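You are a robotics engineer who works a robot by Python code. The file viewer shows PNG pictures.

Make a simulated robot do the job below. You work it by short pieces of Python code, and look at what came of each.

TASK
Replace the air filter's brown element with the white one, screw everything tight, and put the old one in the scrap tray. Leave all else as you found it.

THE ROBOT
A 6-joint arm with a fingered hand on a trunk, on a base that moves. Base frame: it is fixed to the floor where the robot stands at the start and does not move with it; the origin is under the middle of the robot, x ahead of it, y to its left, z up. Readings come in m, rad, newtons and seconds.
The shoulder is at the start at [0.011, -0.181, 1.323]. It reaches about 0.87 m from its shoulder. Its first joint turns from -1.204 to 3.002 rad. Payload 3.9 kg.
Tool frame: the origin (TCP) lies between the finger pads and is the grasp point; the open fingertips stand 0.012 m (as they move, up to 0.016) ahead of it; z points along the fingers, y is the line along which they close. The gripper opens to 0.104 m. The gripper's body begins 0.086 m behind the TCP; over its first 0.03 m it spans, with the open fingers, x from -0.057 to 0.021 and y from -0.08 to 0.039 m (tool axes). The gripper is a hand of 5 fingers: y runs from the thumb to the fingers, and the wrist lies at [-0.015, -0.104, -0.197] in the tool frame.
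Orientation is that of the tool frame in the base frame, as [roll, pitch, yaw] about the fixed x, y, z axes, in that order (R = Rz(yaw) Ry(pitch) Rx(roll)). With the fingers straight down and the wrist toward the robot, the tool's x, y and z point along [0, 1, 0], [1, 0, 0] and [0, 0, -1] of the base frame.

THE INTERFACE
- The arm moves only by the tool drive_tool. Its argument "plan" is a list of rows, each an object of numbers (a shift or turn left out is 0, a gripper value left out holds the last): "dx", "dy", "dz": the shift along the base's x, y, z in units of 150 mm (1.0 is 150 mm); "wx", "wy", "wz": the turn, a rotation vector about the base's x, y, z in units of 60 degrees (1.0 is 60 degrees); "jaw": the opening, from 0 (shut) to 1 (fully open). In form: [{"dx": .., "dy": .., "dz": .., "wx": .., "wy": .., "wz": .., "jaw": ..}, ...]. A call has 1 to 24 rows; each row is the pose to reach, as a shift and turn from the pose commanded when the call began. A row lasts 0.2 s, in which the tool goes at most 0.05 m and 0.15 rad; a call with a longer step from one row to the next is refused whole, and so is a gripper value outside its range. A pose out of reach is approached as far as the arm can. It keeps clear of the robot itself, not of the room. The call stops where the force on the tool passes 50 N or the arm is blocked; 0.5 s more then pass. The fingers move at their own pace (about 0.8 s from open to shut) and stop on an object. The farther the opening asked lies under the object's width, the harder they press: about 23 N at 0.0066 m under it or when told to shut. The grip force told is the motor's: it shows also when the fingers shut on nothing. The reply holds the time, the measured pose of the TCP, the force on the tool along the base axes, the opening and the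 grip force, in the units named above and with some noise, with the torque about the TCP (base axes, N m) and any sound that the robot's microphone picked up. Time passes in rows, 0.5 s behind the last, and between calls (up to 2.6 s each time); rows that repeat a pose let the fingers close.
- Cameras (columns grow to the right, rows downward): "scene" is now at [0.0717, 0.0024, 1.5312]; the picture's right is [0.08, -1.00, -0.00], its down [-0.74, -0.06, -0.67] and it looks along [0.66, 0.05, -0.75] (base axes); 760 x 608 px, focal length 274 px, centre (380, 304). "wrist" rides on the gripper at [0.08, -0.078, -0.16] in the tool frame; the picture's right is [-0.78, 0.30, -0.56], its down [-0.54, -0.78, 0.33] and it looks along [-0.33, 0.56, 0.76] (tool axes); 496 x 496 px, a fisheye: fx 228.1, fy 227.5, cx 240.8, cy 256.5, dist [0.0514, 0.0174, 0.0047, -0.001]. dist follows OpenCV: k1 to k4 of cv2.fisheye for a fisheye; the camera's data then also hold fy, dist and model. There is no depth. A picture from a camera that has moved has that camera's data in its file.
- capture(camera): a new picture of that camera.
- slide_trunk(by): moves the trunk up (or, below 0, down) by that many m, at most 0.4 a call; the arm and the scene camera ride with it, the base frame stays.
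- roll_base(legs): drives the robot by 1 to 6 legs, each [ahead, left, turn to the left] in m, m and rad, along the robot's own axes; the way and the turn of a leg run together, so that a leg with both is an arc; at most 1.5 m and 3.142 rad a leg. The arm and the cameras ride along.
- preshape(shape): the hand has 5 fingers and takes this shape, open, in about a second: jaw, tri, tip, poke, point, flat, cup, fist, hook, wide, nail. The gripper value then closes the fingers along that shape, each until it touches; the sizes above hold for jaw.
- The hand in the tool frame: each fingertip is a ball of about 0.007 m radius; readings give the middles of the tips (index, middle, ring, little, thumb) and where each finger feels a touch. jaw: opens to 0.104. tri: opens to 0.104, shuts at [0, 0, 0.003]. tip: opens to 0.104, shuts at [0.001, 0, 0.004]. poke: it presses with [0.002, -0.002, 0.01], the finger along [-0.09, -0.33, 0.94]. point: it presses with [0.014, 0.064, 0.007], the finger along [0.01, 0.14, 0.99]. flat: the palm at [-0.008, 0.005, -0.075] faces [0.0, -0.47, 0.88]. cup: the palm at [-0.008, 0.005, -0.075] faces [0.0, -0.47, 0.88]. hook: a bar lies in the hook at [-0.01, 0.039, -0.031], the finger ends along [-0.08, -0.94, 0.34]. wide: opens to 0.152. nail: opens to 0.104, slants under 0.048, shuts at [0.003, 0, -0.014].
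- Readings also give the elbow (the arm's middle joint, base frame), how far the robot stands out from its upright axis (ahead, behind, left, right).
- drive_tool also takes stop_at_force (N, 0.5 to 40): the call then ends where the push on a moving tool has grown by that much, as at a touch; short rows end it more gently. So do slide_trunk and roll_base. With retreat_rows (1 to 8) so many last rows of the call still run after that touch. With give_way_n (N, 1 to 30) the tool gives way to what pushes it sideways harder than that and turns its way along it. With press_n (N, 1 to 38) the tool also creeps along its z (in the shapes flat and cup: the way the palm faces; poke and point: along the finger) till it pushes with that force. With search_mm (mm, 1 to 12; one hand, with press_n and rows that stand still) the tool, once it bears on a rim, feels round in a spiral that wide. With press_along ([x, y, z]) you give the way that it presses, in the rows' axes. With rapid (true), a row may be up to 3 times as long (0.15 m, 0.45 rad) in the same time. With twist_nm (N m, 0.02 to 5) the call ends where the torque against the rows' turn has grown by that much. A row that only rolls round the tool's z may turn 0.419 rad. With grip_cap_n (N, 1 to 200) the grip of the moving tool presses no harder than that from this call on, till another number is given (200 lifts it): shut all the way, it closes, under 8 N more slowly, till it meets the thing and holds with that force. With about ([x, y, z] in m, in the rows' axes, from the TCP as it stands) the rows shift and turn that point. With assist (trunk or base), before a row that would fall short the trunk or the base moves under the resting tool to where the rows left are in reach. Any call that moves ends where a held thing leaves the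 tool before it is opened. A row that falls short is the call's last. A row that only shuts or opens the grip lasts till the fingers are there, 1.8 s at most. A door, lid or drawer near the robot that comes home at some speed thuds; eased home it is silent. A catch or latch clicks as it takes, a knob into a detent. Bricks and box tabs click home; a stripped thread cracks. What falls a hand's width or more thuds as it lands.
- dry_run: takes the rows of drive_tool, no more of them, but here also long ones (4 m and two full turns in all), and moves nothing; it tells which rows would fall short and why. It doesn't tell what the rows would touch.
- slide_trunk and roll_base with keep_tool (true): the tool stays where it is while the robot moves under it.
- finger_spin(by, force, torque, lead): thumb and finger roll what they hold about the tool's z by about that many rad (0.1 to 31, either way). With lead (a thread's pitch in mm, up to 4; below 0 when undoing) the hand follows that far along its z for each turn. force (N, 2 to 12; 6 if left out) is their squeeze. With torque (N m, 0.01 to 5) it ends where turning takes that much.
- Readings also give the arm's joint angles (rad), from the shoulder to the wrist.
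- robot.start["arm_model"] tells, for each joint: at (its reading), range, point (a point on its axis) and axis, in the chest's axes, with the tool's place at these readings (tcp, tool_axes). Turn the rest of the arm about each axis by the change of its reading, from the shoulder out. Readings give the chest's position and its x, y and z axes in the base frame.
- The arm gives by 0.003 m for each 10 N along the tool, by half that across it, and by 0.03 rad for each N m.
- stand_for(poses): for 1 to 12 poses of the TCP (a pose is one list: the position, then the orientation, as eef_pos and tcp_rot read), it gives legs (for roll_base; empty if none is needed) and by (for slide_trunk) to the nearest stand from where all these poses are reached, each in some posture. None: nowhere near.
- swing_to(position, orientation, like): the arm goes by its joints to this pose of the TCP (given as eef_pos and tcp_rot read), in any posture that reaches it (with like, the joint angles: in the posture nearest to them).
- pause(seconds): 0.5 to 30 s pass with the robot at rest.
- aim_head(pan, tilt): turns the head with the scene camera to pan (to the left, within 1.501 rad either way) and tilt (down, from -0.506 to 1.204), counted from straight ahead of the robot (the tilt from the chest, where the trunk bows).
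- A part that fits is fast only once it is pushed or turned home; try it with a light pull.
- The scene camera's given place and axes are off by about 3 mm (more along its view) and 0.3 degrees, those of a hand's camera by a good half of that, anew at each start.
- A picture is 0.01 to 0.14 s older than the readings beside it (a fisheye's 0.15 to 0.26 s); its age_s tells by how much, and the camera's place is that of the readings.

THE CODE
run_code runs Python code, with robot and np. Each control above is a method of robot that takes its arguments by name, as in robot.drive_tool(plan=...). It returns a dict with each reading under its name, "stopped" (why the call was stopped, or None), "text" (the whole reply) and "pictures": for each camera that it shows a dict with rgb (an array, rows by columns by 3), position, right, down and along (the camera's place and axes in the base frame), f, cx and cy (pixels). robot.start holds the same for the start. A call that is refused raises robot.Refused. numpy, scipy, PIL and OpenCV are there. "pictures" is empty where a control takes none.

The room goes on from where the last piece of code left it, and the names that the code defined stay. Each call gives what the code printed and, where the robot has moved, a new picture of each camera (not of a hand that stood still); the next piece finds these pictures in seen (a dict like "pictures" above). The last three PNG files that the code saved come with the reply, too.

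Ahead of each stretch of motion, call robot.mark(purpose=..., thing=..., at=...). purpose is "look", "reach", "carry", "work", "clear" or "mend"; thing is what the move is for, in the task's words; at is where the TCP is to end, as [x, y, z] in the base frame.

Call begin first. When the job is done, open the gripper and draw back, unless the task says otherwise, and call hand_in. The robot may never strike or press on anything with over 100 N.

Request:
begin()

```text
The code runs in /workdir/runs/start0.
clock: 0.0
eef_pos: [0.4909, -0.2649, 1.0661]
tcp_rot: [3.141, -0.003, 1.572]
ft_force: [0.0, -0.2, 0.1]
torque: [-0.02, 0.03, -0.02]
opening: 0.1036
grasp_force: 0.1
shape: jaw
fingertips: [[0.006, 0.0579, 0.0037], [-0.0109, 0.0592, 0.0042], [-0.0287, 0.059, 0.0003], [-0.0428, 0.0583, -0.0192], [-0.0006, -0.0594, 0.0024]]
joint angles: [0.436, 0.161, 0.0, 2.061, 0.162, -1.843, 0.077]
elbow: [0.1745, -0.234, 1.0383]
trunk travel left (down, up): [-0.425, 0.032]
robot x, y, heading: [0.0022, 0.0011, 0.002]
stands out: [0.568, 0.312, 0.284, 0.328]
chest position: [-0.0284, -0.0028, 1.3216]
chest axes: [[1.0, 0.0, -0.0044], [0.0, 1.0, 0.0024], [0.0044, -0.0024, 1.0]]
head pan, tilt: [0.077, 0.836]
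at 0 s; pictures: scene, wrist
```

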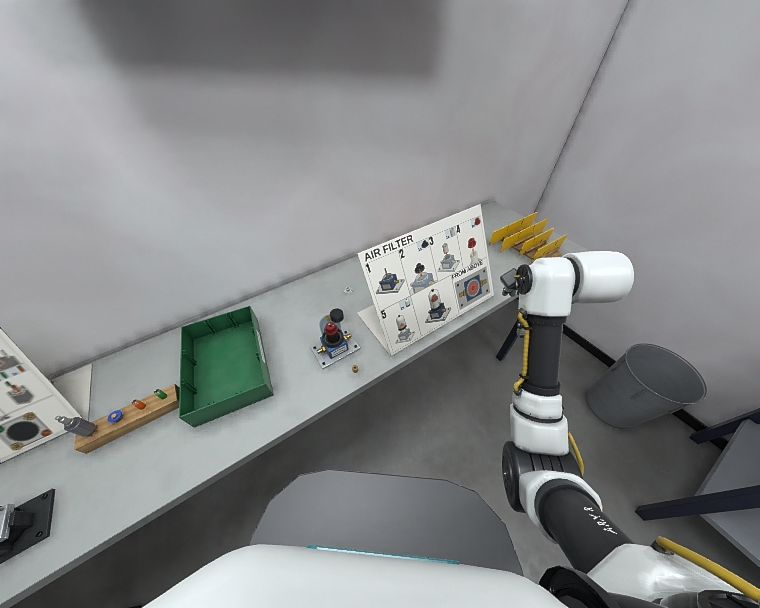

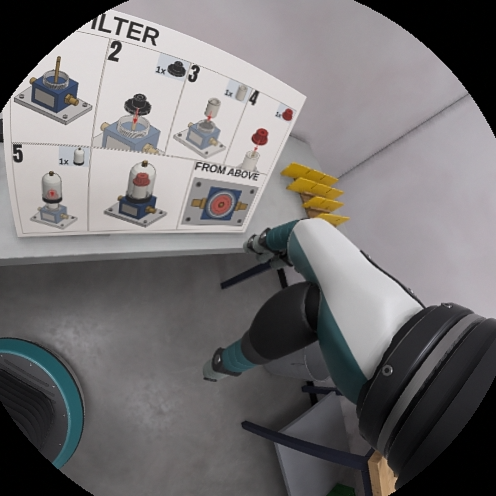

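```python
from PIL import Image
import cv2
print(robot.start.keys())
print(robot.start['text'])
print(robot.start['arm_model'])
P=robot.start['pictures']
for k,v in P.items():
    print(k,{a:b for a,b in v.items() if a!='rgb'})
def crop(p,x0,y0,x1,y1,s,name):
    im=Image.fromarray(p['rgb']).crop((x0,y0,x1,y1)).resize((int((x1-x0)*s),int((y1-y0)*s)),Image.LANCZOS); im.save(name)
crop(P['scene'],290,270,400,390,8,'a.png')
crop(P['scene'],350,195,510,360,6,'b.png')
crop(P['wrist'],0,0,320,260,4,'c.png')
```

```text
dict_keys(['stopped', 'text', 'clock', 'eef_pos', 'tcp_rot', 'ft_force', 'torque', 'opening', 'grasp_force', 'shape', 'fingertips', 'joint angles', 'elbow', 'trunk travel left (down, up)', 'robot x, y, heading', 'stands out', 'chest position', 'chest axes', 'head pan, tilt', 'pictures', 'arm_model'])
clock: 0.0
eef_pos: [0.4909, -0.2649, 1.0661]
tcp_rot: [3.141, -0.003, 1.572]
ft_force: [0.0, -0.2, 0.1]
torque: [-0.02, 0.03, -0.02]
opening: 0.1036
grasp_force: 0.1
shape: jaw
fingertips: [[0.006, 0.0579, 0.0037], [-0.0109, 0.0592, 0.0042], [-0.0287, 0.059, 0.0003], [-0.0428, 0.0583, -0.0192], [-0.0006, -0.0594, 0.0024]]
joint angles: [0.436, 0.161, 0.0, 2.061, 0.162, -1.843, 0.077]
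elbow: [0.1745, -0.234, 1.0383]
trunk travel left (down, up): [-0.425, 0.032]
robot x, y, heading: [0.0022, 0.0011, 0.002]
stands out: [0.568, 0.312, 0.284, 0.328]
chest position: [-0.0284, -0.0028, 1.3216]
chest axes: [[1.0, 0.0, -0.0044], [0.0, 1.0, 0.0024], [0.0044, -0.0024, 1.0]]
head pan, tilt: [0.077, 0.836]
{'at': [0.43703, 0.16109, 0.0, 2.06176, 0.16266, -1.84324, 0.07749], 'range': [[-1.15192, 2.96706], [-0.40143, 2.56563], [0.0, 0.0], [0.03491, 2.51327], [-2.86234, 2.86234], [-2.00713, 2.00713], [-3.00197, 3.00197]], 'point': [[0.0388, -0.1085, 0.0013], [0.0388, -0.1782, 0.0015], [0.0804, -0.1943, -0.0872], [0.2044, -0.2319, -0.2815], [0.2865, -0.2287, -0.222], [0.4142, -0.2743, -0.055], [0.4475, -0.2744, -0.0987]], 'axis': [[0.0, -1.0, 0.0024], [-0.9056, -0.001, -0.4241], [0.0, 0.0, 0.0], [-0.0681, -0.9867, 0.1476], [0.6013, 0.0775, 0.7953], [0.0618, -0.9968, 0.0504], [0.6055, -0.0027, -0.7958]], 'slides': [False, False, False, False, False, False, False], 'tcp': [0.5196, -0.2599, -0.2518], 'tool_axes': [[-0.0002, 1.0, -0.0036], [1.0, 0.0002, 0.0047], [0.0047, -0.0036, -1.0]]}
scene {'position': array([0.0717, 0.0024, 1.5312]), 'right': array([ 0.0764, -0.9971, -0.0027]), 'down': array([-0.7432, -0.0552, -0.6668]), 'along': array([ 0.6647,  0.053 , -0.7453]), 'f': 273.6, 'cx': 380.0, 'cy': 304.0, 'age_s': 0.034}
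wrist {'position': array([ 0.4127, -0.1845,  1.2255]), 'right': array([ 0.2965, -0.7768,  0.5557]), 'down': array([-0.7767, -0.5347, -0.3329]), 'along': array([ 0.5557, -0.3329, -0.7619]), 'f': 228.1, 'cx': 240.8, 'cy': 256.5, 'fy': 227.5, 'dist': array([ 0.0514,  0.0174,  0.0047, -0.001 ]), 'model': 'fisheye', 'age_s': 0.22}
at 0 s; pictures: a.png, b.png, c.png
```

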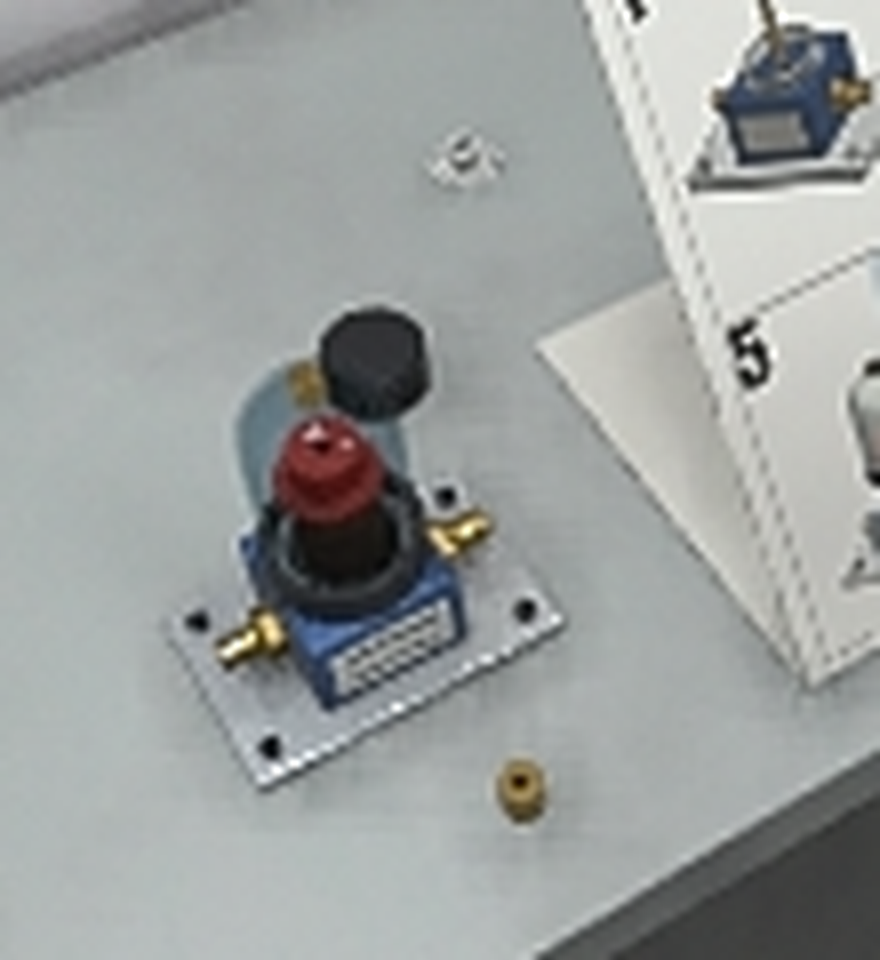

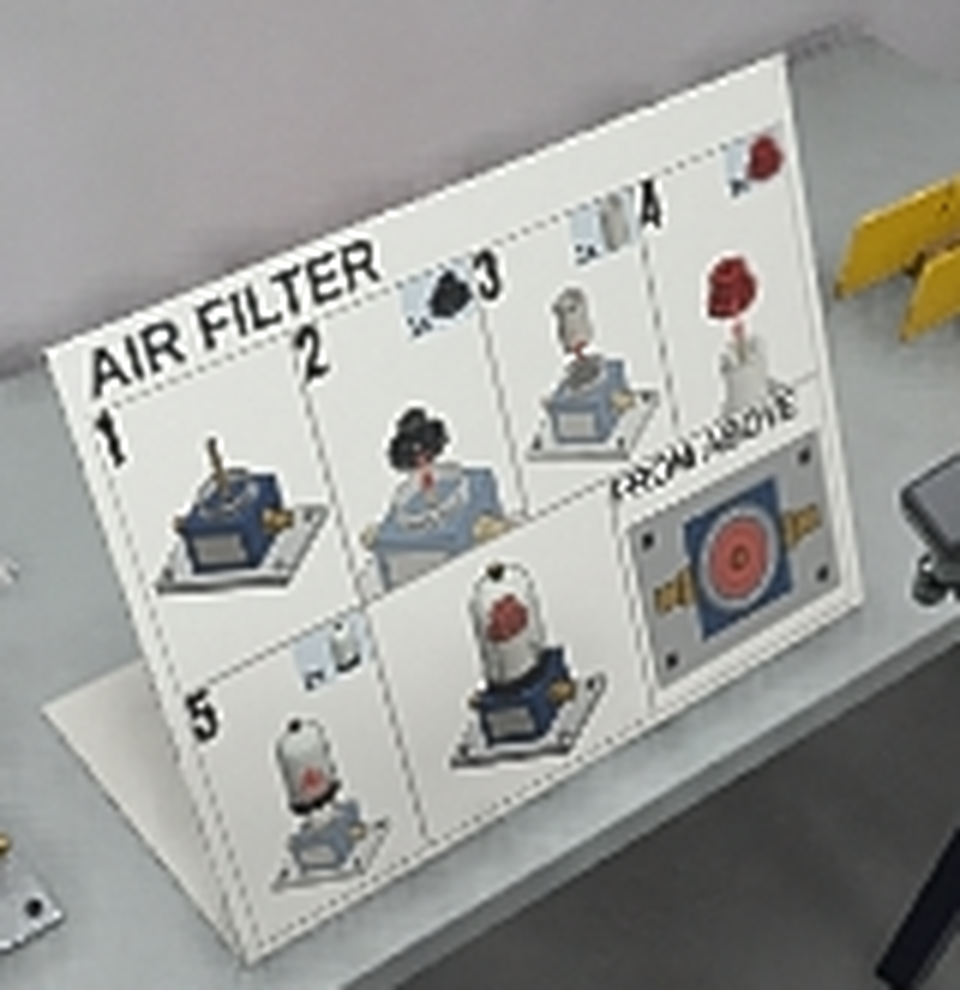

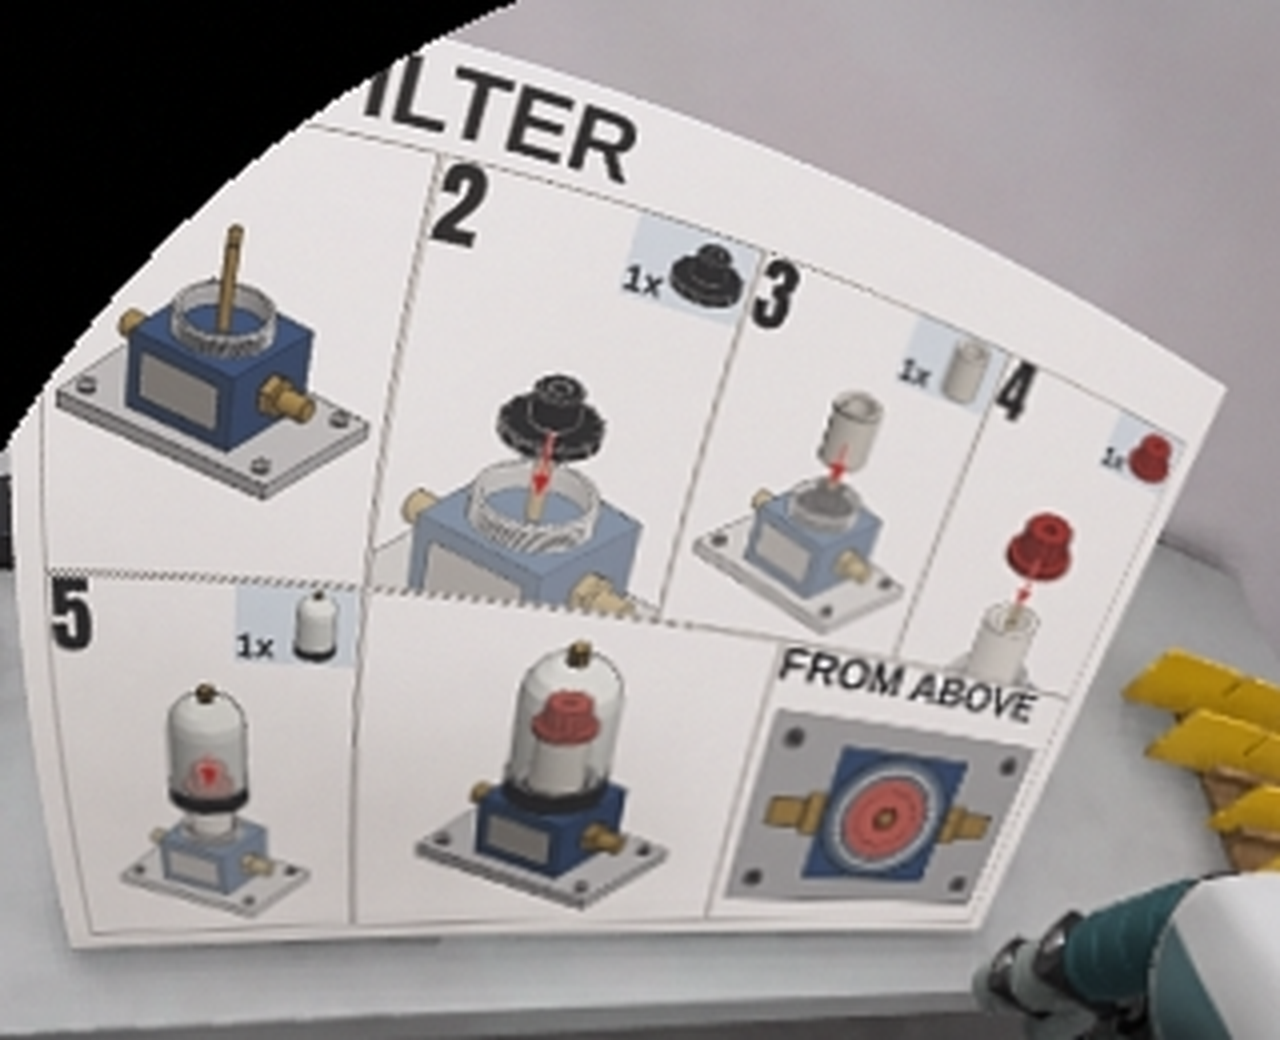

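```python
from scipy.spatial.transform import Rotation as Rot
np.set_printoptions(precision=4,suppress=True,linewidth=150)
def ray(p,u,v):
    if p.get('model')=='fisheye':
        x=(u-p['cx'])/p['f']; y=(v-p['cy'])/p['fy']; rd=np.hypot(x,y); th=rd; k=p['dist']
        for i in range(20):
            th-= (th*(1+k[0]*th**2+k[1]*th**4+k[2]*th**6+k[3]*th**8)-rd)/(1+3*k[0]*th**2+5*k[1]*th**4+7*k[2]*th**6+9*k[3]*th**8)
        s=np.sin(th)/max(rd,1e-9); d=np.array([x*s,y*s,np.cos(th)])
    else:
        d=np.array([(u-p['cx'])/p['f'],(v-p['cy'])/p['f'],1.]); d/=np.linalg.norm(d)
    return np.array(p['position']), d[0]*np.array(p['right'])+d[1]*np.array(p['down'])+d[2]*np.array(p['along'])
def proj(p,X):
    X=np.atleast_2d(X)-p['position']; c=np.stack([X@p['right'],X@p['down'],X@p['along']],1)
    if p.get('model')=='fisheye':
        r=np.hypot(c[:,0],c[:,1]); th=np.arctan2(r,c[:,2]); k=p['dist']
        td=th*(1+k[0]*th**2+k[1]*th**4+k[2]*th**6+k[3]*th**8)
        return np.stack([p['cx']+p['f']*td*c[:,0]/r,p['cy']+p['fy']*td*c[:,1]/r],1)
    return np.stack([p['cx']+p['f']*c[:,0]/c[:,2],p['cy']+p['f']*c[:,1]/c[:,2]],1)
def onz(p,u,v,z):
    o,d=ray(p,u,v); return o+d*(z-o[2])/d[2]
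def tri(obs):
    A=np.zeros((3,3));b=np.zeros(3); rs=[ray(*o) for o in obs]
    for o,d in rs:
        M=np.eye(3)-np.outer(d,d);A+=M;b+=M@o
    X=np.linalg.solve(A,b)
    return X,[float(np.linalg.norm(np.cross(X-o,d))) for o,d in rs]
S=P['scene'];W=P['wrist']
print(tri([(S,391.3,355.5),(W,18,236.5)]))
print(tri([(S,493.5,295.5),(W,244.3,232)]))
print(tri([(S,480.5,204.2),(W,306.3,96.7)]))
def avg(cam,n=8):
    ps=[robot.capture(camera=cam)['pictures'][cam] for i in range(n)]
    p=dict(ps[-1]); p['rgb']=np.mean([q['rgb'].astype(float) for q in ps],0).round().astype(np.uint8)
    for k in ['position','right','down','along']: p[k]=np.mean([q[k] for q in ps],0)
    return p
r=robot.capture(camera='scene'); print(r['text'])
S0=avg('scene',6)
crop(S0,300,275,380,385,10,'a.png')
crop(S0,0,290,300,580,3.5,'b.png')
crop(S0,380,170,760,608,2.5,'c.png')
```

```text
(array([0.4763, 0.0037, 0.8636]), [0.00025416786367459345, 0.00026128607227747996])
(array([ 0.7974, -0.3578,  0.7981]), [0.00211940607161456, 0.0021194670704305215])
(array([ 0.8471, -0.2341,  1.1271]), [0.000958417169103836, 0.0009587587612323132])
taken
at 0 s; pictures: a.png, b.png, c.png
```

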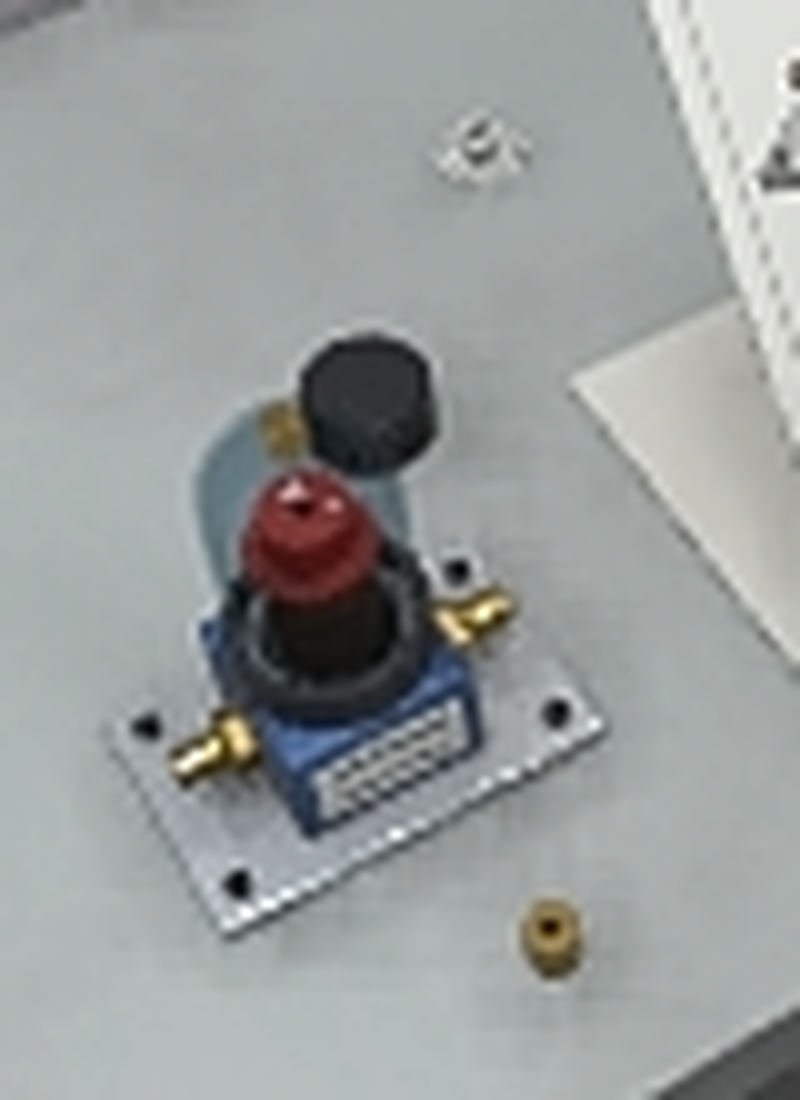

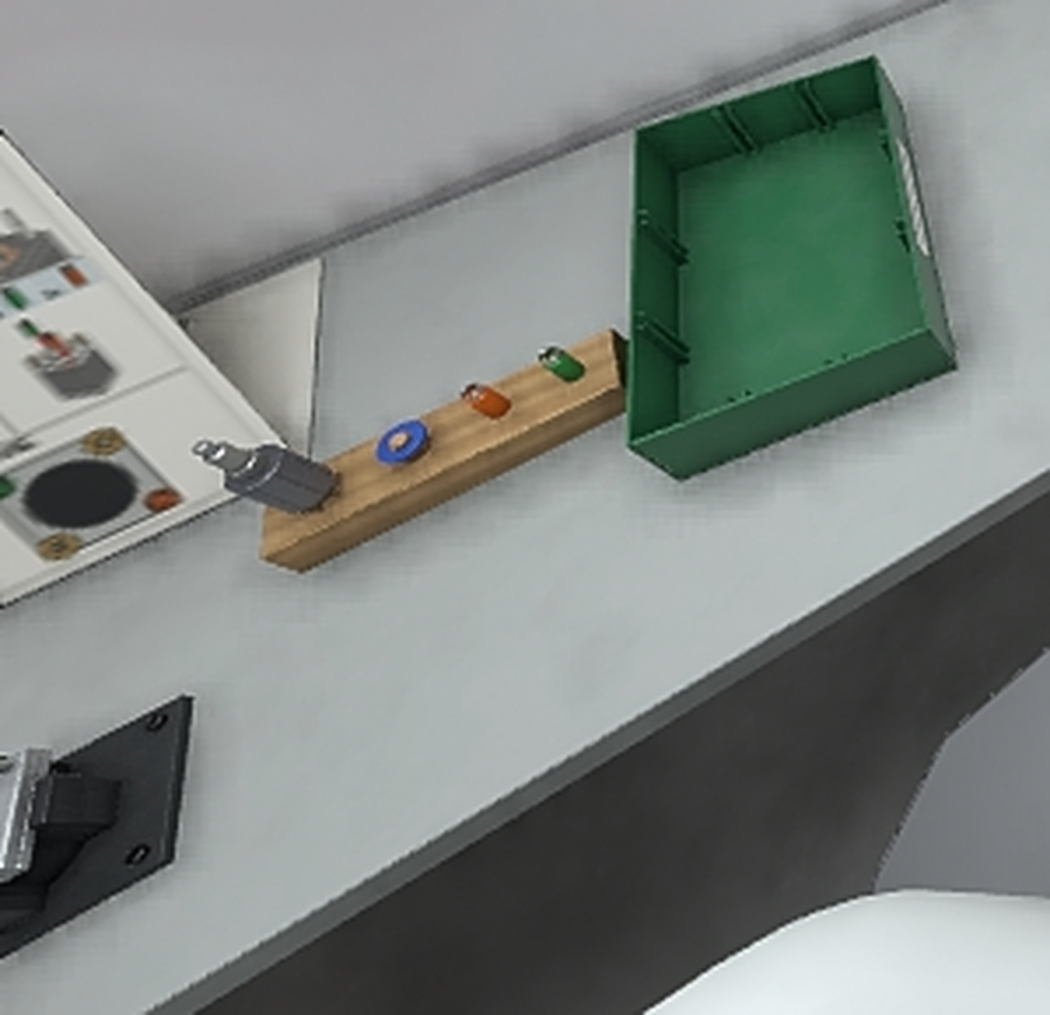

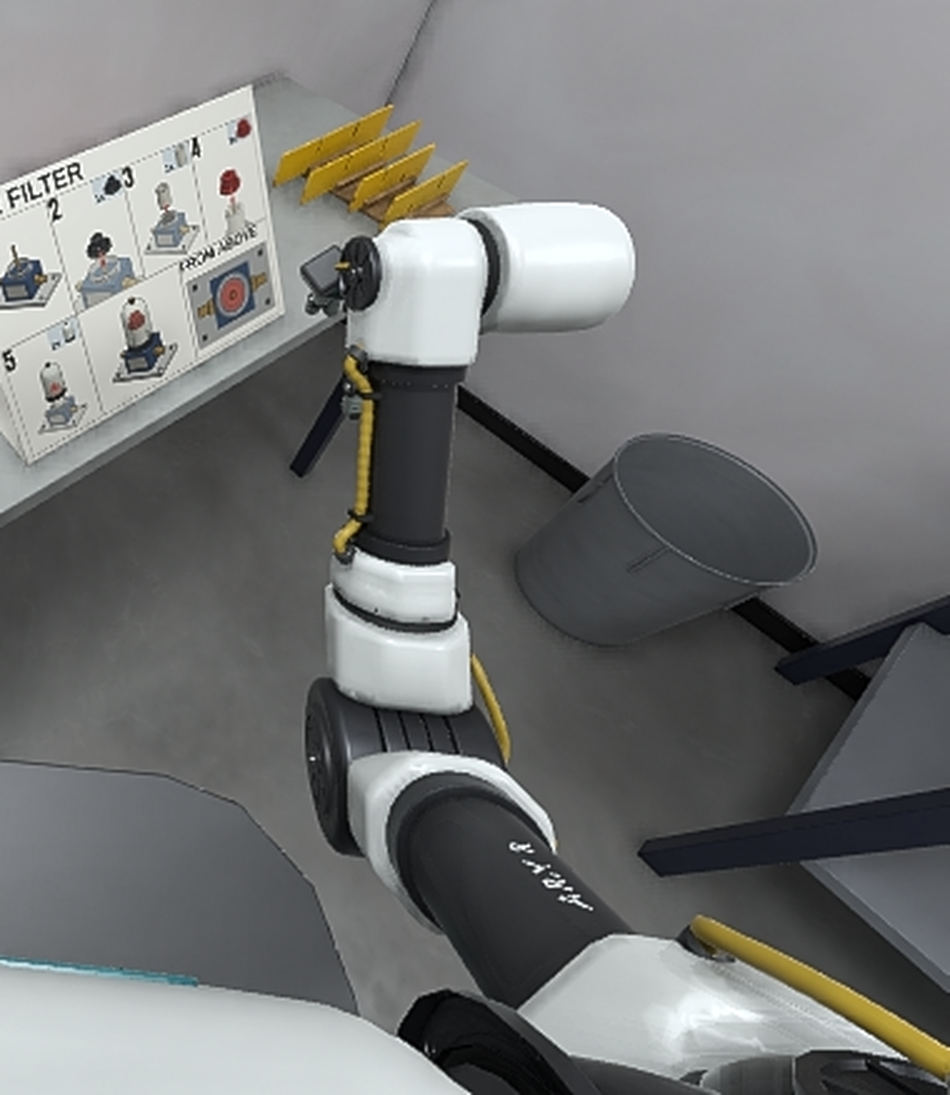

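```python
def cropc(p,x0,y0,x1,y1,s,name,lo=0,hi=255):
    a=np.clip((p['rgb'].astype(float)-lo)/(hi-lo),0,1)*255
    Image.fromarray(a.astype(np.uint8)).crop((x0,y0,x1,y1)).resize((int((x1-x0)*s),int((y1-y0)*s)),Image.BICUBIC).save(name)
cropc(S0,325,270,375,320,18,'a.png',120,240)
cropc(S0,240,220,440,420,5,'b.png',100,240)
zb=0.8636
for n,(u,v) in dict(white=(348,290),black=(337,318),brass=(355,370.5),pl1=(323,369),pl2=(361,347.5),pl3=(310,347),trayFL=(195,427),trayFR=(273,395),edge1=(366,385),edge2=(45,579),edge3=(500,305),back1=(300,281),back2=(60,375),cardback=(357,313),cardBR=(493.5,295.5)).items():
    print(n,onz(S0,u,v,zb))
```

```text
white [0.7233 0.1643 0.8636]
black [0.5985 0.1797 0.8636]
brass [0.4228 0.0986 0.8636]
pl1 [0.4208 0.1854 0.8636]
pl2 [0.4962 0.0914 0.8636]
pl3 [0.487  0.2377 0.8636]
trayFL [0.2502 0.4519 0.8636]
trayFR [0.3396 0.2958 0.8636]
edge1 [0.3839 0.0645 0.8636]
edge2 [-0.0114  0.5784  0.8636]
edge3 [ 0.6917 -0.3404  0.8636]
back1 [0.7552 0.341  0.8636]
back2 [0.3507 0.8813 0.8636]
cardback [0.6234 0.1199 0.8636]
cardBR [ 0.7336 -0.3278  0.8636]
at 0 s; pictures: a.png, b.png
```

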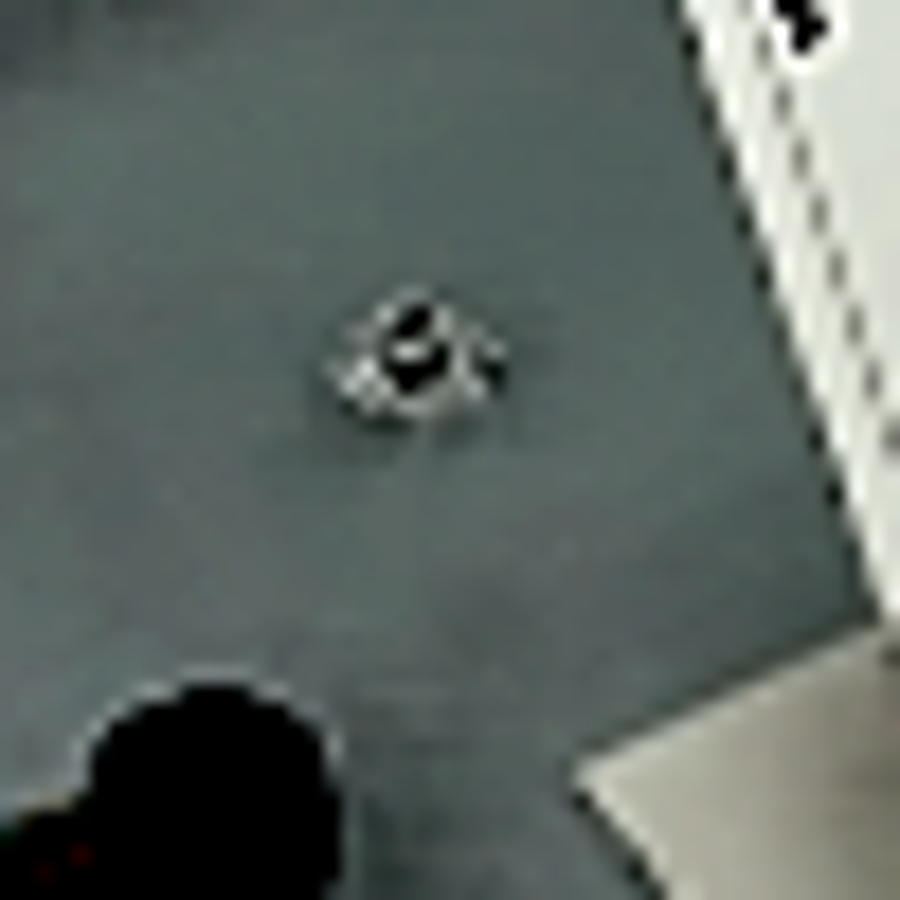

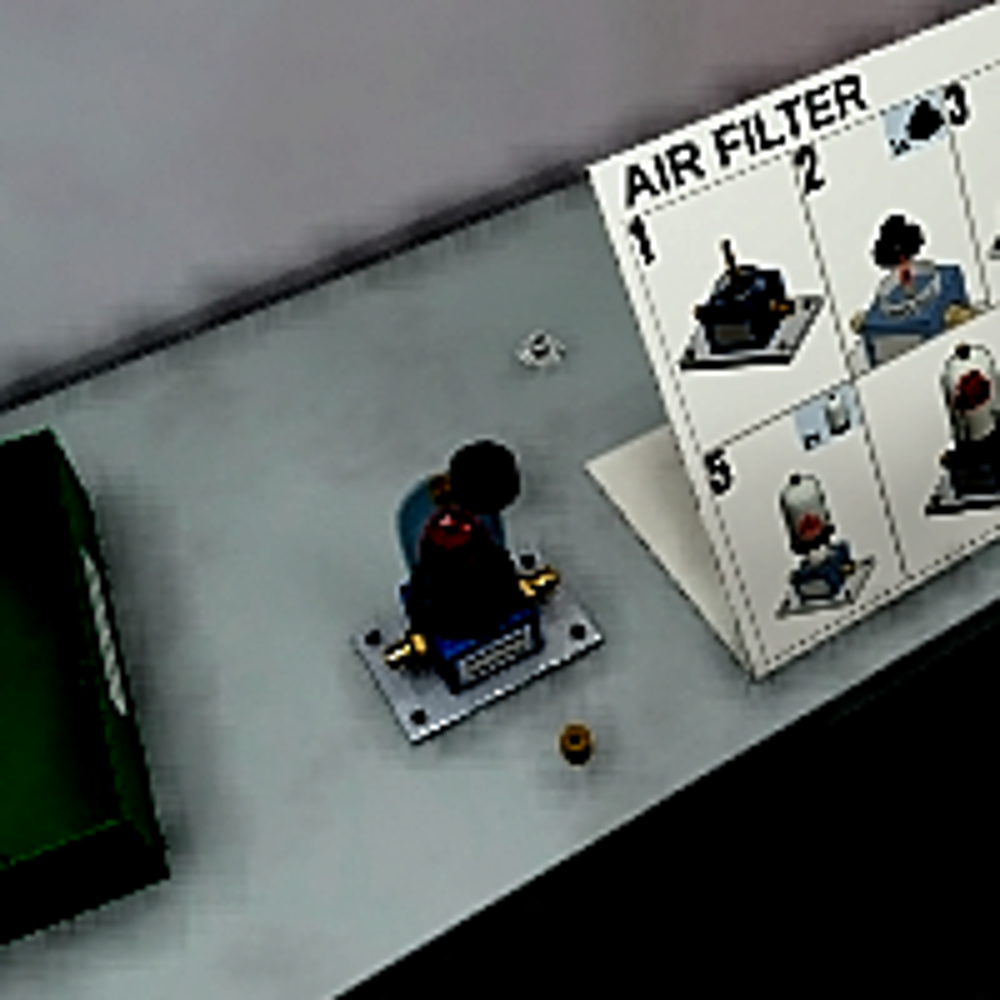

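```python
BL=onz(S0,391.3,355.5,zb);BR=onz(S0,493.5,295.5,zb)
tv=(BL-BR)/np.linalg.norm(BL-BR); nv=np.array([tv[1],-tv[0],0]); print(np.linalg.norm(BL-BR),nv,np.arctan2(nv[1],nv[0]))
def onplane(p,u,v,X0,n):
    o,d=ray(p,u,v); return o+d*((X0-o)@n)/(d@n)
TL=onplane(S0,358,252,BL,tv);TR=onplane(S0,480.5,204.2,BR,tv)
def nt(X): return np.array([X@nv,X@tv,X[2]])
for n,X in dict(BL=BL,BR=BR,TL=TL,TR=TR).items(): print(n,X,nt(X))
for n,(u,v) in dict(white=(348,290),black=(337,318),brass=(355,370.5),pl1=(323,369),pl2=(361,347.5),pl3=(310,347),trayFL=(195,427),trayFR=(273,395),edge1=(366,385),edge2=(45,579),edge3=(500,305),back1=(300,281),back2=(60,375),cardback=(357,313)).items():
    print(n,nt(onz(S0,u,v,zb)))
AM=robot.start['arm_model']
q0=np.array(AM['at']);PT=np.array(AM['point']);AX=np.array(AM['axis']);RG=np.array(AM['range'])
T0=np.eye(4);T0[:3,:3]=np.array(AM['tool_axes']).T;T0[:3,3]=AM['tcp']
def fk(q,pts=False):
    T=np.eye(4);ps=[]
    for i in range(7):
        ps.append(T[:3,:3]@PT[i]+T[:3,3])
        if np.linalg.norm(AX[i])<.5: continue
        R=Rot.from_rotvec(AX[i]/np.linalg.norm(AX[i])*(q[i]-q0[i])).as_matrix()
        M=np.eye(4);M[:3,:3]=R;M[:3,3]=PT[i]-R@PT[i];T=T@M
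    return (T@T0,np.array(ps)) if pts else T@T0
from scipy.optimize import least_squares
idx=[0,1,3,4,5,6]
def ik(pos,R,qs=None):
    qs=q0 if qs is None else qs
    def f(x):
        q=np.zeros(7);q[idx]=x;T=fk(q)
        return np.r_[T[:3,3]-pos,0.2*Rot.from_matrix(T[:3,:3]@R.T).as_rotvec()]
    s=least_squares(f,np.clip(qs[idx],RG[idx,0]+1e-3,RG[idx,1]-1e-3),bounds=(RG[idx,0],RG[idx,1]))
    q=np.zeros(7);q[idx]=s.x;return q,np.linalg.norm(s.fun)
def Rdown(yaw): return Rot.from_euler('xyz',[np.pi,0,np.pi/2+yaw]).as_matrix()
ch=np.array([-0.0284,-0.0028,1.3216])
for X in [(0.49,-0.17,0.98),(0.49,-0.17,1.13),(0.49,-0.25,0.98),(0.6,-0.17,0.89),(0.49,0.1,0.98)]:
    print(X)
    for sg in (1,-1):
        q=q0.copy()
        for y in np.arange(0,2.1,0.3)*sg:
            q,e=ik(np.array(X)-ch,Rdown(y),q)
            if e>1e-3: print('  fail',y);break
            print('  ',round(y,2),q,fk(q,1)[1][3]+ch)
```

```text
0.41938357813651905 [0.7899 0.6132 0.    ] 0.6601212903377108
BL [0.4764 0.0035 0.8636] [ 0.3785 -0.2894  0.8636]
BR [ 0.7336 -0.3278  0.8636] [ 0.3785 -0.7088  0.8636]
TL [0.5964 0.0967 1.1255] [ 0.5304 -0.2894  1.1255]
TR [ 0.8529 -0.2352  1.1235] [ 0.5295 -0.7088  1.1235]
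white [ 0.6721 -0.3137  0.8636]
black [ 0.5829 -0.225   0.8636]
brass [ 0.3944 -0.1814  0.8636]
pl1 [ 0.4461 -0.1115  0.8636]
pl2 [ 0.448  -0.2321  0.8636]
pl3 [ 0.5304 -0.1108  0.8636]
trayFL [0.4747 0.2035 0.8636]
trayFR [0.4496 0.0254 0.8636]
edge1 [ 0.3428 -0.1845  0.8636]
edge2 [0.3456 0.4639 0.8636]
edge3 [ 0.3376 -0.693   0.8636]
back1 [ 0.8056 -0.1937  0.8636]
back2 [0.8175 0.4811 0.8636]
cardback [ 0.566  -0.2875  0.8636]
(0.49, -0.17, 0.98)
   0.0 [ 0.2847 -0.2329  0.      1.9364 -0.2158 -1.5675 -0.0812] [ 0.1298 -0.1053  1.0224]
   0.3 [ 0.3009 -0.1101  0.      1.9588  0.0764 -1.6409 -0.2703] [ 0.1367 -0.1453  1.0179]
   0.6 [ 0.3348  0.0084  0.      1.9367  0.3604 -1.7059 -0.4461] [ 0.1476 -0.1845  1.0205]
   0.9 [ 0.39    0.0964  0.      1.8695  0.6038 -1.7766 -0.642 ] [ 0.1636 -0.2135  1.03  ]
   1.2 [ 0.4657  0.1394  0.      1.763   0.7783 -1.8748 -0.8673] [ 0.1845 -0.2276  1.044 ]
   1.5 [ 0.5548  0.14    0.      1.6282  0.8696 -2.0029 -1.1151] [ 0.2087 -0.2277  1.0606]
  fail 1.7999999999999998
   -0.0 [ 0.2847 -0.2329  0.      1.9364 -0.2158 -1.5675 -0.0812] [ 0.1298 -0.1053  1.0224]
   -0.3 [ 0.284  -0.335   0.      1.8748 -0.4921 -1.5038  0.1553] [ 0.1269 -0.0729  1.0313]
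   -0.6 [ 0.3022 -0.4011  0.      1.7814 -0.733  -1.4884  0.444 ] [ 0.1299 -0.0524  1.041 ]
  fail -0.8999999999999999
(0.49, -0.17, 1.13)
   0.0 [ 0.6228 -0.2594  0.      2.0317 -0.2829 -1.9937 -0.1231] [ 0.2215 -0.0966  1.0808]
  fail 0.3
   -0.0 [ 0.6228 -0.2594  0.      2.0317 -0.2829 -1.9937 -0.1231] [ 0.2215 -0.0966  1.0808]
   -0.3 [ 0.6194 -0.3679  0.      1.9672 -0.5805 -1.9042  0.0309] [ 0.2142 -0.0625  1.089 ]
  fail -0.6
(0.49, -0.25, 0.98)
   0.0 [ 0.2669  0.0912  0.      1.9661  0.0867 -1.5868  0.0365] [ 0.1264 -0.2118  1.0133]
   0.3 [ 0.2738  0.2222  0.      1.9643  0.3888 -1.5903 -0.1512] [ 0.1268 -0.2546  1.0207]
   0.6 [ 0.3091  0.3267  0.      1.9141  0.6644 -1.6084 -0.3697] [ 0.1345 -0.2878  1.034 ]
   0.9 [ 0.3761  0.3813  0.      1.8196  0.88   -1.6762 -0.6254] [ 0.1513 -0.3047  1.0488]
   1.2 [ 0.4675  0.3848  0.      1.6917  1.0126 -1.8023 -0.8987] [ 0.1756 -0.3058  1.0632]
   1.5 [ 0.5711  0.3508  0.      1.543   1.0556 -1.9643 -1.1773] [ 0.2038 -0.2953  1.0783]
  fail 1.7999999999999998
   -0.0 [ 0.2669  0.0912  0.      1.9661  0.0867 -1.5868  0.0365] [ 0.1264 -0.2118  1.0133]
   -0.3 [ 0.2799 -0.0338  0.      1.9232 -0.2086 -1.5781  0.2305] [ 0.1308 -0.1705  1.0136]
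   -0.6 [ 0.3083 -0.1296  0.      1.8437 -0.4702 -1.5817  0.4605] [ 0.1387 -0.1389  1.0195]
   -0.9 [ 0.3531 -0.1885  0.      1.7364 -0.6777 -1.6262  0.7252] [ 0.1511 -0.1196  1.0284]
   -1.2 [ 0.4157 -0.2137  0.      1.6087 -0.816  -1.7215  1.0061] [ 0.1686 -0.1114  1.0393]
   -1.5 [ 0.494  -0.2133  0.      1.4669 -0.8773 -1.855   1.2916] [ 0.1903 -0.1115  1.0525]
   -1.8 [ 0.5827 -0.1957  0.      1.3174 -0.8608 -2.0042  1.5843] [ 0.2142 -0.1172  1.0686]
  fail -2.1
(0.6, -0.17, 0.89)
   0.0 [ 0.4914 -0.1323  0.      1.2982 -0.1413 -1.1474  0.0395] [ 0.1918 -0.138   1.0481]
   0.3 [ 0.5176 -0.0614  0.      1.305   0.1283 -1.2033 -0.2937] [ 0.2001 -0.1613  1.051 ]
   0.6 [ 0.576   0.0047  0.      1.2451  0.3691 -1.2849 -0.6076] [ 0.216  -0.1831  1.0621]
   0.9 [ 0.6703  0.0521  0.      1.1085  0.5548 -1.3808 -0.9181] [ 0.2393 -0.1988  1.083 ]
   1.2 [ 0.8117  0.074   0.      0.8698  0.6643 -1.471  -1.2436] [ 0.2706 -0.2059  1.1179]
  fail 1.5
   -0.0 [ 0.4914 -0.1323  0.      1.2982 -0.1413 -1.1474  0.0395] [ 0.1918 -0.138   1.0481]
   -0.3 [ 0.4962 -0.193   0.      1.2347 -0.4084 -1.1349  0.3984] [ 0.1915 -0.1181  1.0518]
   -0.6 [ 0.5329 -0.2357  0.      1.1243 -0.6344 -1.1813  0.7677] [ 0.1999 -0.1043  1.0612]
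   -0.9 [ 0.6046 -0.2599  0.      0.9697 -0.7852 -1.281   1.1264] [ 0.217  -0.0965  1.077 ]
   -1.2 [ 0.7164 -0.2683  0.      0.7597 -0.8437 -1.4048  1.4739] [ 0.2427 -0.0938  1.1021]
   -1.5 [ 0.8937 -0.2635  0.      0.437  -0.802  -1.4977  1.8399] [ 0.2783 -0.0952  1.1463]
  fail -1.7999999999999998
(0.49, 0.1, 0.98)
  fail 0.0
  fail -0.0
at 0 s; pictures: none, as the robot has not moved
```

```python
def fromnt(n,t,z): return nv*n+tv*t+np.array([0,0,z])
F=fromnt(0.489,-0.171,0)
for z in (0.92,0.94,0.96,0.98,1.0,1.02,1.04): print(z,proj(S0,F+[0,0,z]))
def Vm(th):
    if abs(th)<1e-6: return np.eye(2)
    return np.array([[np.sin(th),-(1-np.cos(th))],[1-np.cos(th),np.sin(th)]])/th
def R2(h): return np.array([[np.cos(h),-np.sin(h)],[np.sin(h),np.cos(h)]])
def leg(p0,p1):
    th=p1[2]-p0[2]; v=np.linalg.solve(Vm(th),R2(p0[2]).T@(np.array(p1[:2])-p0[:2])); return [float(v[0]),float(v[1]),float(th)]
def simpath(p0,legs):
    out=[];p=np.array(p0,float)
    for l in legs:
        for s in np.linspace(0,1,40):
            out.append(np.r_[p[:2]+R2(p[2])@Vm(l[2]*s)@(np.array(l[:2])*s),p[2]+l[2]*s])
        p=out[-1]
    return out
card=np.array([BL+(BR-BL)*a+(TL-BL)*b for a in np.linspace(0,1,60) for b in np.linspace(0,1,40)])
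hand=np.array([[0.4909+y,-0.2649+x,1.0661-z] for x in(-0.058,0.024) for y in (-0.068,0,0.074) for z in (0.011,-0.04,-0.09)])
from scipy.spatial import cKDTree
kt=cKDTree(card)
p0=np.array([0.0022,0.0011,0.002])
def st(n,t,h): return np.r_[fromnt(n,t,0)[:2],h]
for way in ([st(-0.05,0.11,0.66)],[st(-0.06,0.13,0.66)],[st(-0.10,0.11,0.66),st(-0.04,0.11,0.66)],[st(-0.04,0.17,0.5)],[st(-0.04,0.2,0.45)]):
    ps=[p0]+way; legs=[leg(a,b) for a,b in zip(ps[:-1],ps[1:])]
    d=min(kt.query(np.c_[(R2(p[2])@hand[:,:2].T).T+p[:2],hand[:,2]])[0].min() for p in simpath(p0,legs))
    print(np.array(legs),d, R2(way[-1][2]).T@(F[:2]-way[-1][:2]))
```

```text
0.92 [[332.7803 335.9899]]
0.94 [[331.7932 331.633 ]]
0.96 [[330.7648 327.094 ]]
0.98 [[329.6926 322.3612]]
1.0 [[328.5735 317.4219]]
1.02 [[327.4045 312.2623]]
1.04 [[326.1822 306.8674]]
[[-0.0869  0.0892  0.658 ]] 0.0041486997715254595 [ 0.539  -0.2809]
[[-0.1031  0.1052  0.658 ]] 0.012149118447460158 [ 0.549  -0.3009]
[[-0.135   0.0728  0.658 ]
 [ 0.06    0.      0.    ]] 0.03571667236972199 [ 0.529  -0.2809]
[[-0.1078  0.141   0.498 ]] 0.032986554001823626 [ 0.5766 -0.2523]
[[-0.1238  0.1654  0.448 ]] 0.05090034494947239 [ 0.5947 -0.2525]
at 0 s; pictures: none, as the robot has not moved
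```

```python
class G: pass
g=G(); g.r=robot.start
g.p=np.array(robot.start['eef_pos']); g.R=Rdown(0.0)
def upd(r,show=True):
    g.r=r
    if show:
        print({k:r.get(k) for k in ('stopped','clock','eef_pos','tcp_rot','ft_force','torque','opening','grasp_force')})
    return r
def cur():
    return np.array(g.r['eef_pos']),Rot.from_euler('xyz',g.r['tcp_rot']).as_matrix()
def mkrows(way,p0=None,R0=None,step=0.04,rstep=0.12,jaw0=None,smooth=True):
    # way: list of (pos,R,jaw or None)
    if p0 is None: p0,R0=cur()
    rows=[];pa,Ra=p0,R0; ja=jaw0
    for w in way:
        pb,Rb=np.array(w[0],float),w[1]; jb=w[2] if len(w)>2 else None
        s_=w[3] if len(w)>3 else step
        rv=Rot.from_matrix(Rb@Ra.T).as_rotvec()
        n=max(1,int(np.ceil(max(np.linalg.norm(pb-pa)/s_,np.linalg.norm(rv)/rstep)-1e-6)))
        for i in range(1,n+1):
            s=i/n; p=pa+(pb-pa)*s; R=Rot.from_rotvec(rv*s).as_matrix()@Ra
            d=(p-p0)/0.15; wv=Rot.from_matrix(R@R0.T).as_rotvec()/(np.pi/3)
            row=dict(dx=float(d[0]),dy=float(d[1]),dz=float(d[2]),wx=float(wv[0]),wy=float(wv[1]),wz=float(wv[2]))
            if jb is not None: row['jaw']=float(jb)
            rows.append(row)
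        pa,Ra=pb,Rb
    return rows
Rt=Rot.from_rotvec([0,-0.35,0]).as_matrix()@Rdown(0)
rows=mkrows([([0.50,-0.265,1.185],Rt)])
print(len(rows)); print(robot.dry_run(plan=rows)['text'])
print(ik(np.array([0.50,-0.265,1.185])-ch,Rt))
```

```text
3
every row is in reach
fingertips at the last pose, as now bent (base frame): [[0.555, -0.258, 1.203], [0.556, -0.275, 1.202], [0.555, -0.292, 1.206], [0.547, -0.307, 1.223], [0.445, -0.264, 1.164]]
(array([ 0.5059,  0.2459,  0.    ,  2.2779,  0.2225, -1.7713,  0.1644]), np.float64(9.171223408207966e-14))
at 0 s; pictures: scene, wrist
```

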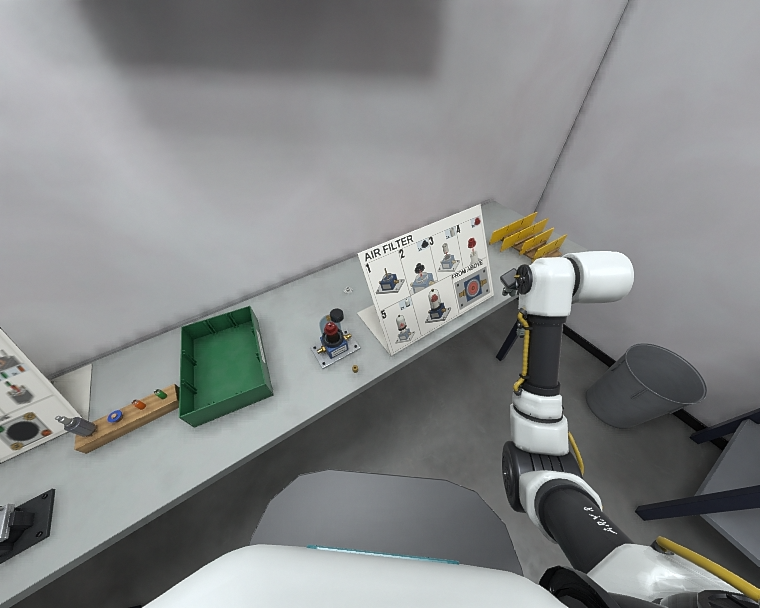

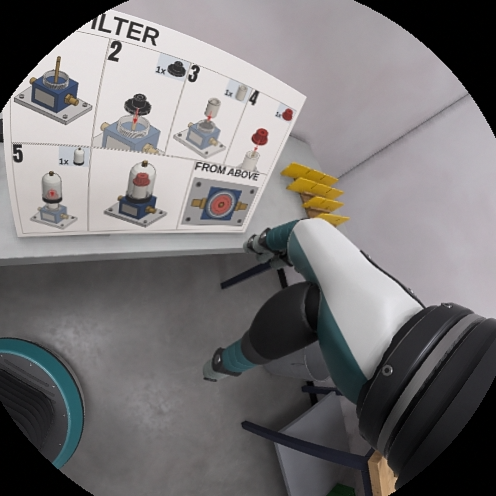

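```python
robot.mark(purpose='reach',thing="air filter's clear bowl",at=[float(F[0]),float(F[1]),1.15])
Rt=Rot.from_rotvec([0,-0.3,0]).as_matrix()@Rdown(0)
upd(robot.drive_tool(plan=mkrows([([0.50,-0.265,1.155],Rt)],step=0.03,rstep=0.1)))
L=leg(p0,st(-0.03,0.11,0.66)); print(L)
r=upd(robot.roll_base(legs=[L])); print(r['text'])
```

```text
{'stopped': None, 'clock': 1.8, 'eef_pos': [0.5003, -0.2639, 1.1576], 'tcp_rot': [2.846, 0.003, 1.574], 'ft_force': [-0.2, -0.1, -0.5], 'torque': [0.01, 0.03, -0.01], 'opening': 0.1036, 'grasp_force': 0.0}
[-0.0675939692787188, 0.09579307111039838, 0.658]
{'stopped': None, 'clock': 4.1, 'eef_pos': [0.467, 0.1603, 1.1559], 'tcp_rot': [2.847, 0.002, 2.221], 'ft_force': [0.3, -0.1, -0.9], 'torque': [-0.02, 0.02, 0.0], 'opening': 0.1036, 'grasp_force': 0.0}
clock: 4.1
eef_pos: [0.467, 0.1603, 1.1559]
tcp_rot: [2.847, 0.002, 2.221]
ft_force: [0.3, -0.1, -0.9]
torque: [-0.02, 0.02, 0.0]
opening: 0.1036
grasp_force: 0.0
shape: jaw
fingertips: [[0.006, 0.0579, 0.0037], [-0.0109, 0.0592, 0.0042], [-0.0287, 0.059, 0.0003], [-0.0428, 0.0583, -0.0192], [-0.0006, -0.0594, 0.0024]]
joint angles: [0.475, 0.208, 0.0, 2.253, 0.185, -1.77, 0.127]
elbow: [0.2066, -0.0159, 1.0481]
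trunk travel left (down, up): [-0.425, 0.032]
robot x, y, heading: [-0.0948, 0.0682, 0.647]
stands out: [0.57, 0.311, 0.286, 0.328]
chest position: [-0.1124, 0.0484, 1.3227]
chest axes: [[0.796, 0.6053, -0.0047], [-0.6053, 0.796, 0.0031], [0.0056, 0.0004, 1.0]]
head pan, tilt: [0.077, 0.836]
at 4 s; pictures: scene, wrist
```

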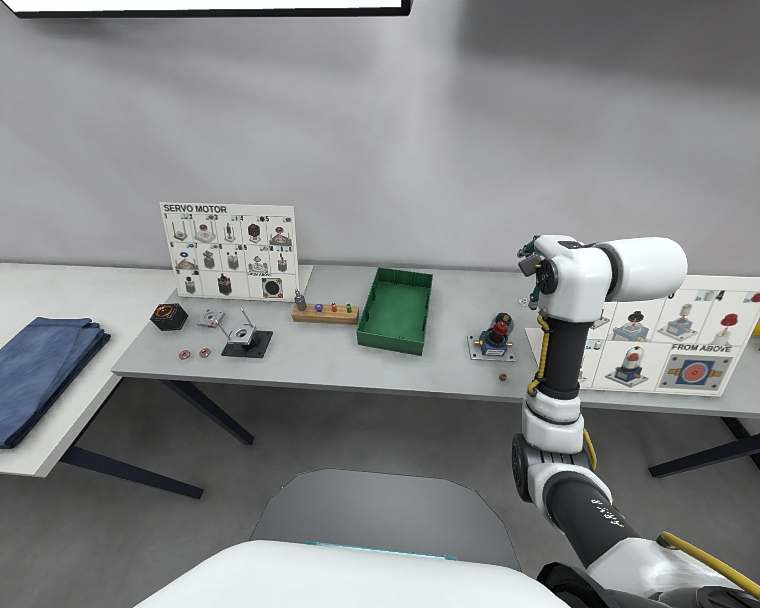

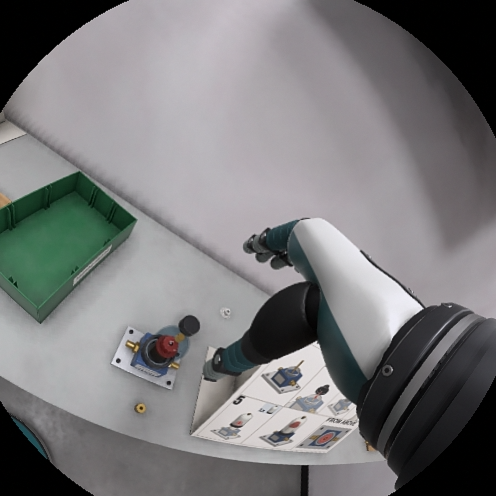

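```python
S1=avg('scene',6);W1=avg('wrist',6)
crop(S1,455,280,555,395,9,'a.png')
crop(W1,95,290,255,430,7,'b.png')
crop(S1,140,190,450,380,4,'c.png')
```

```text
at 4 s; pictures: a.png, b.png, c.png
```

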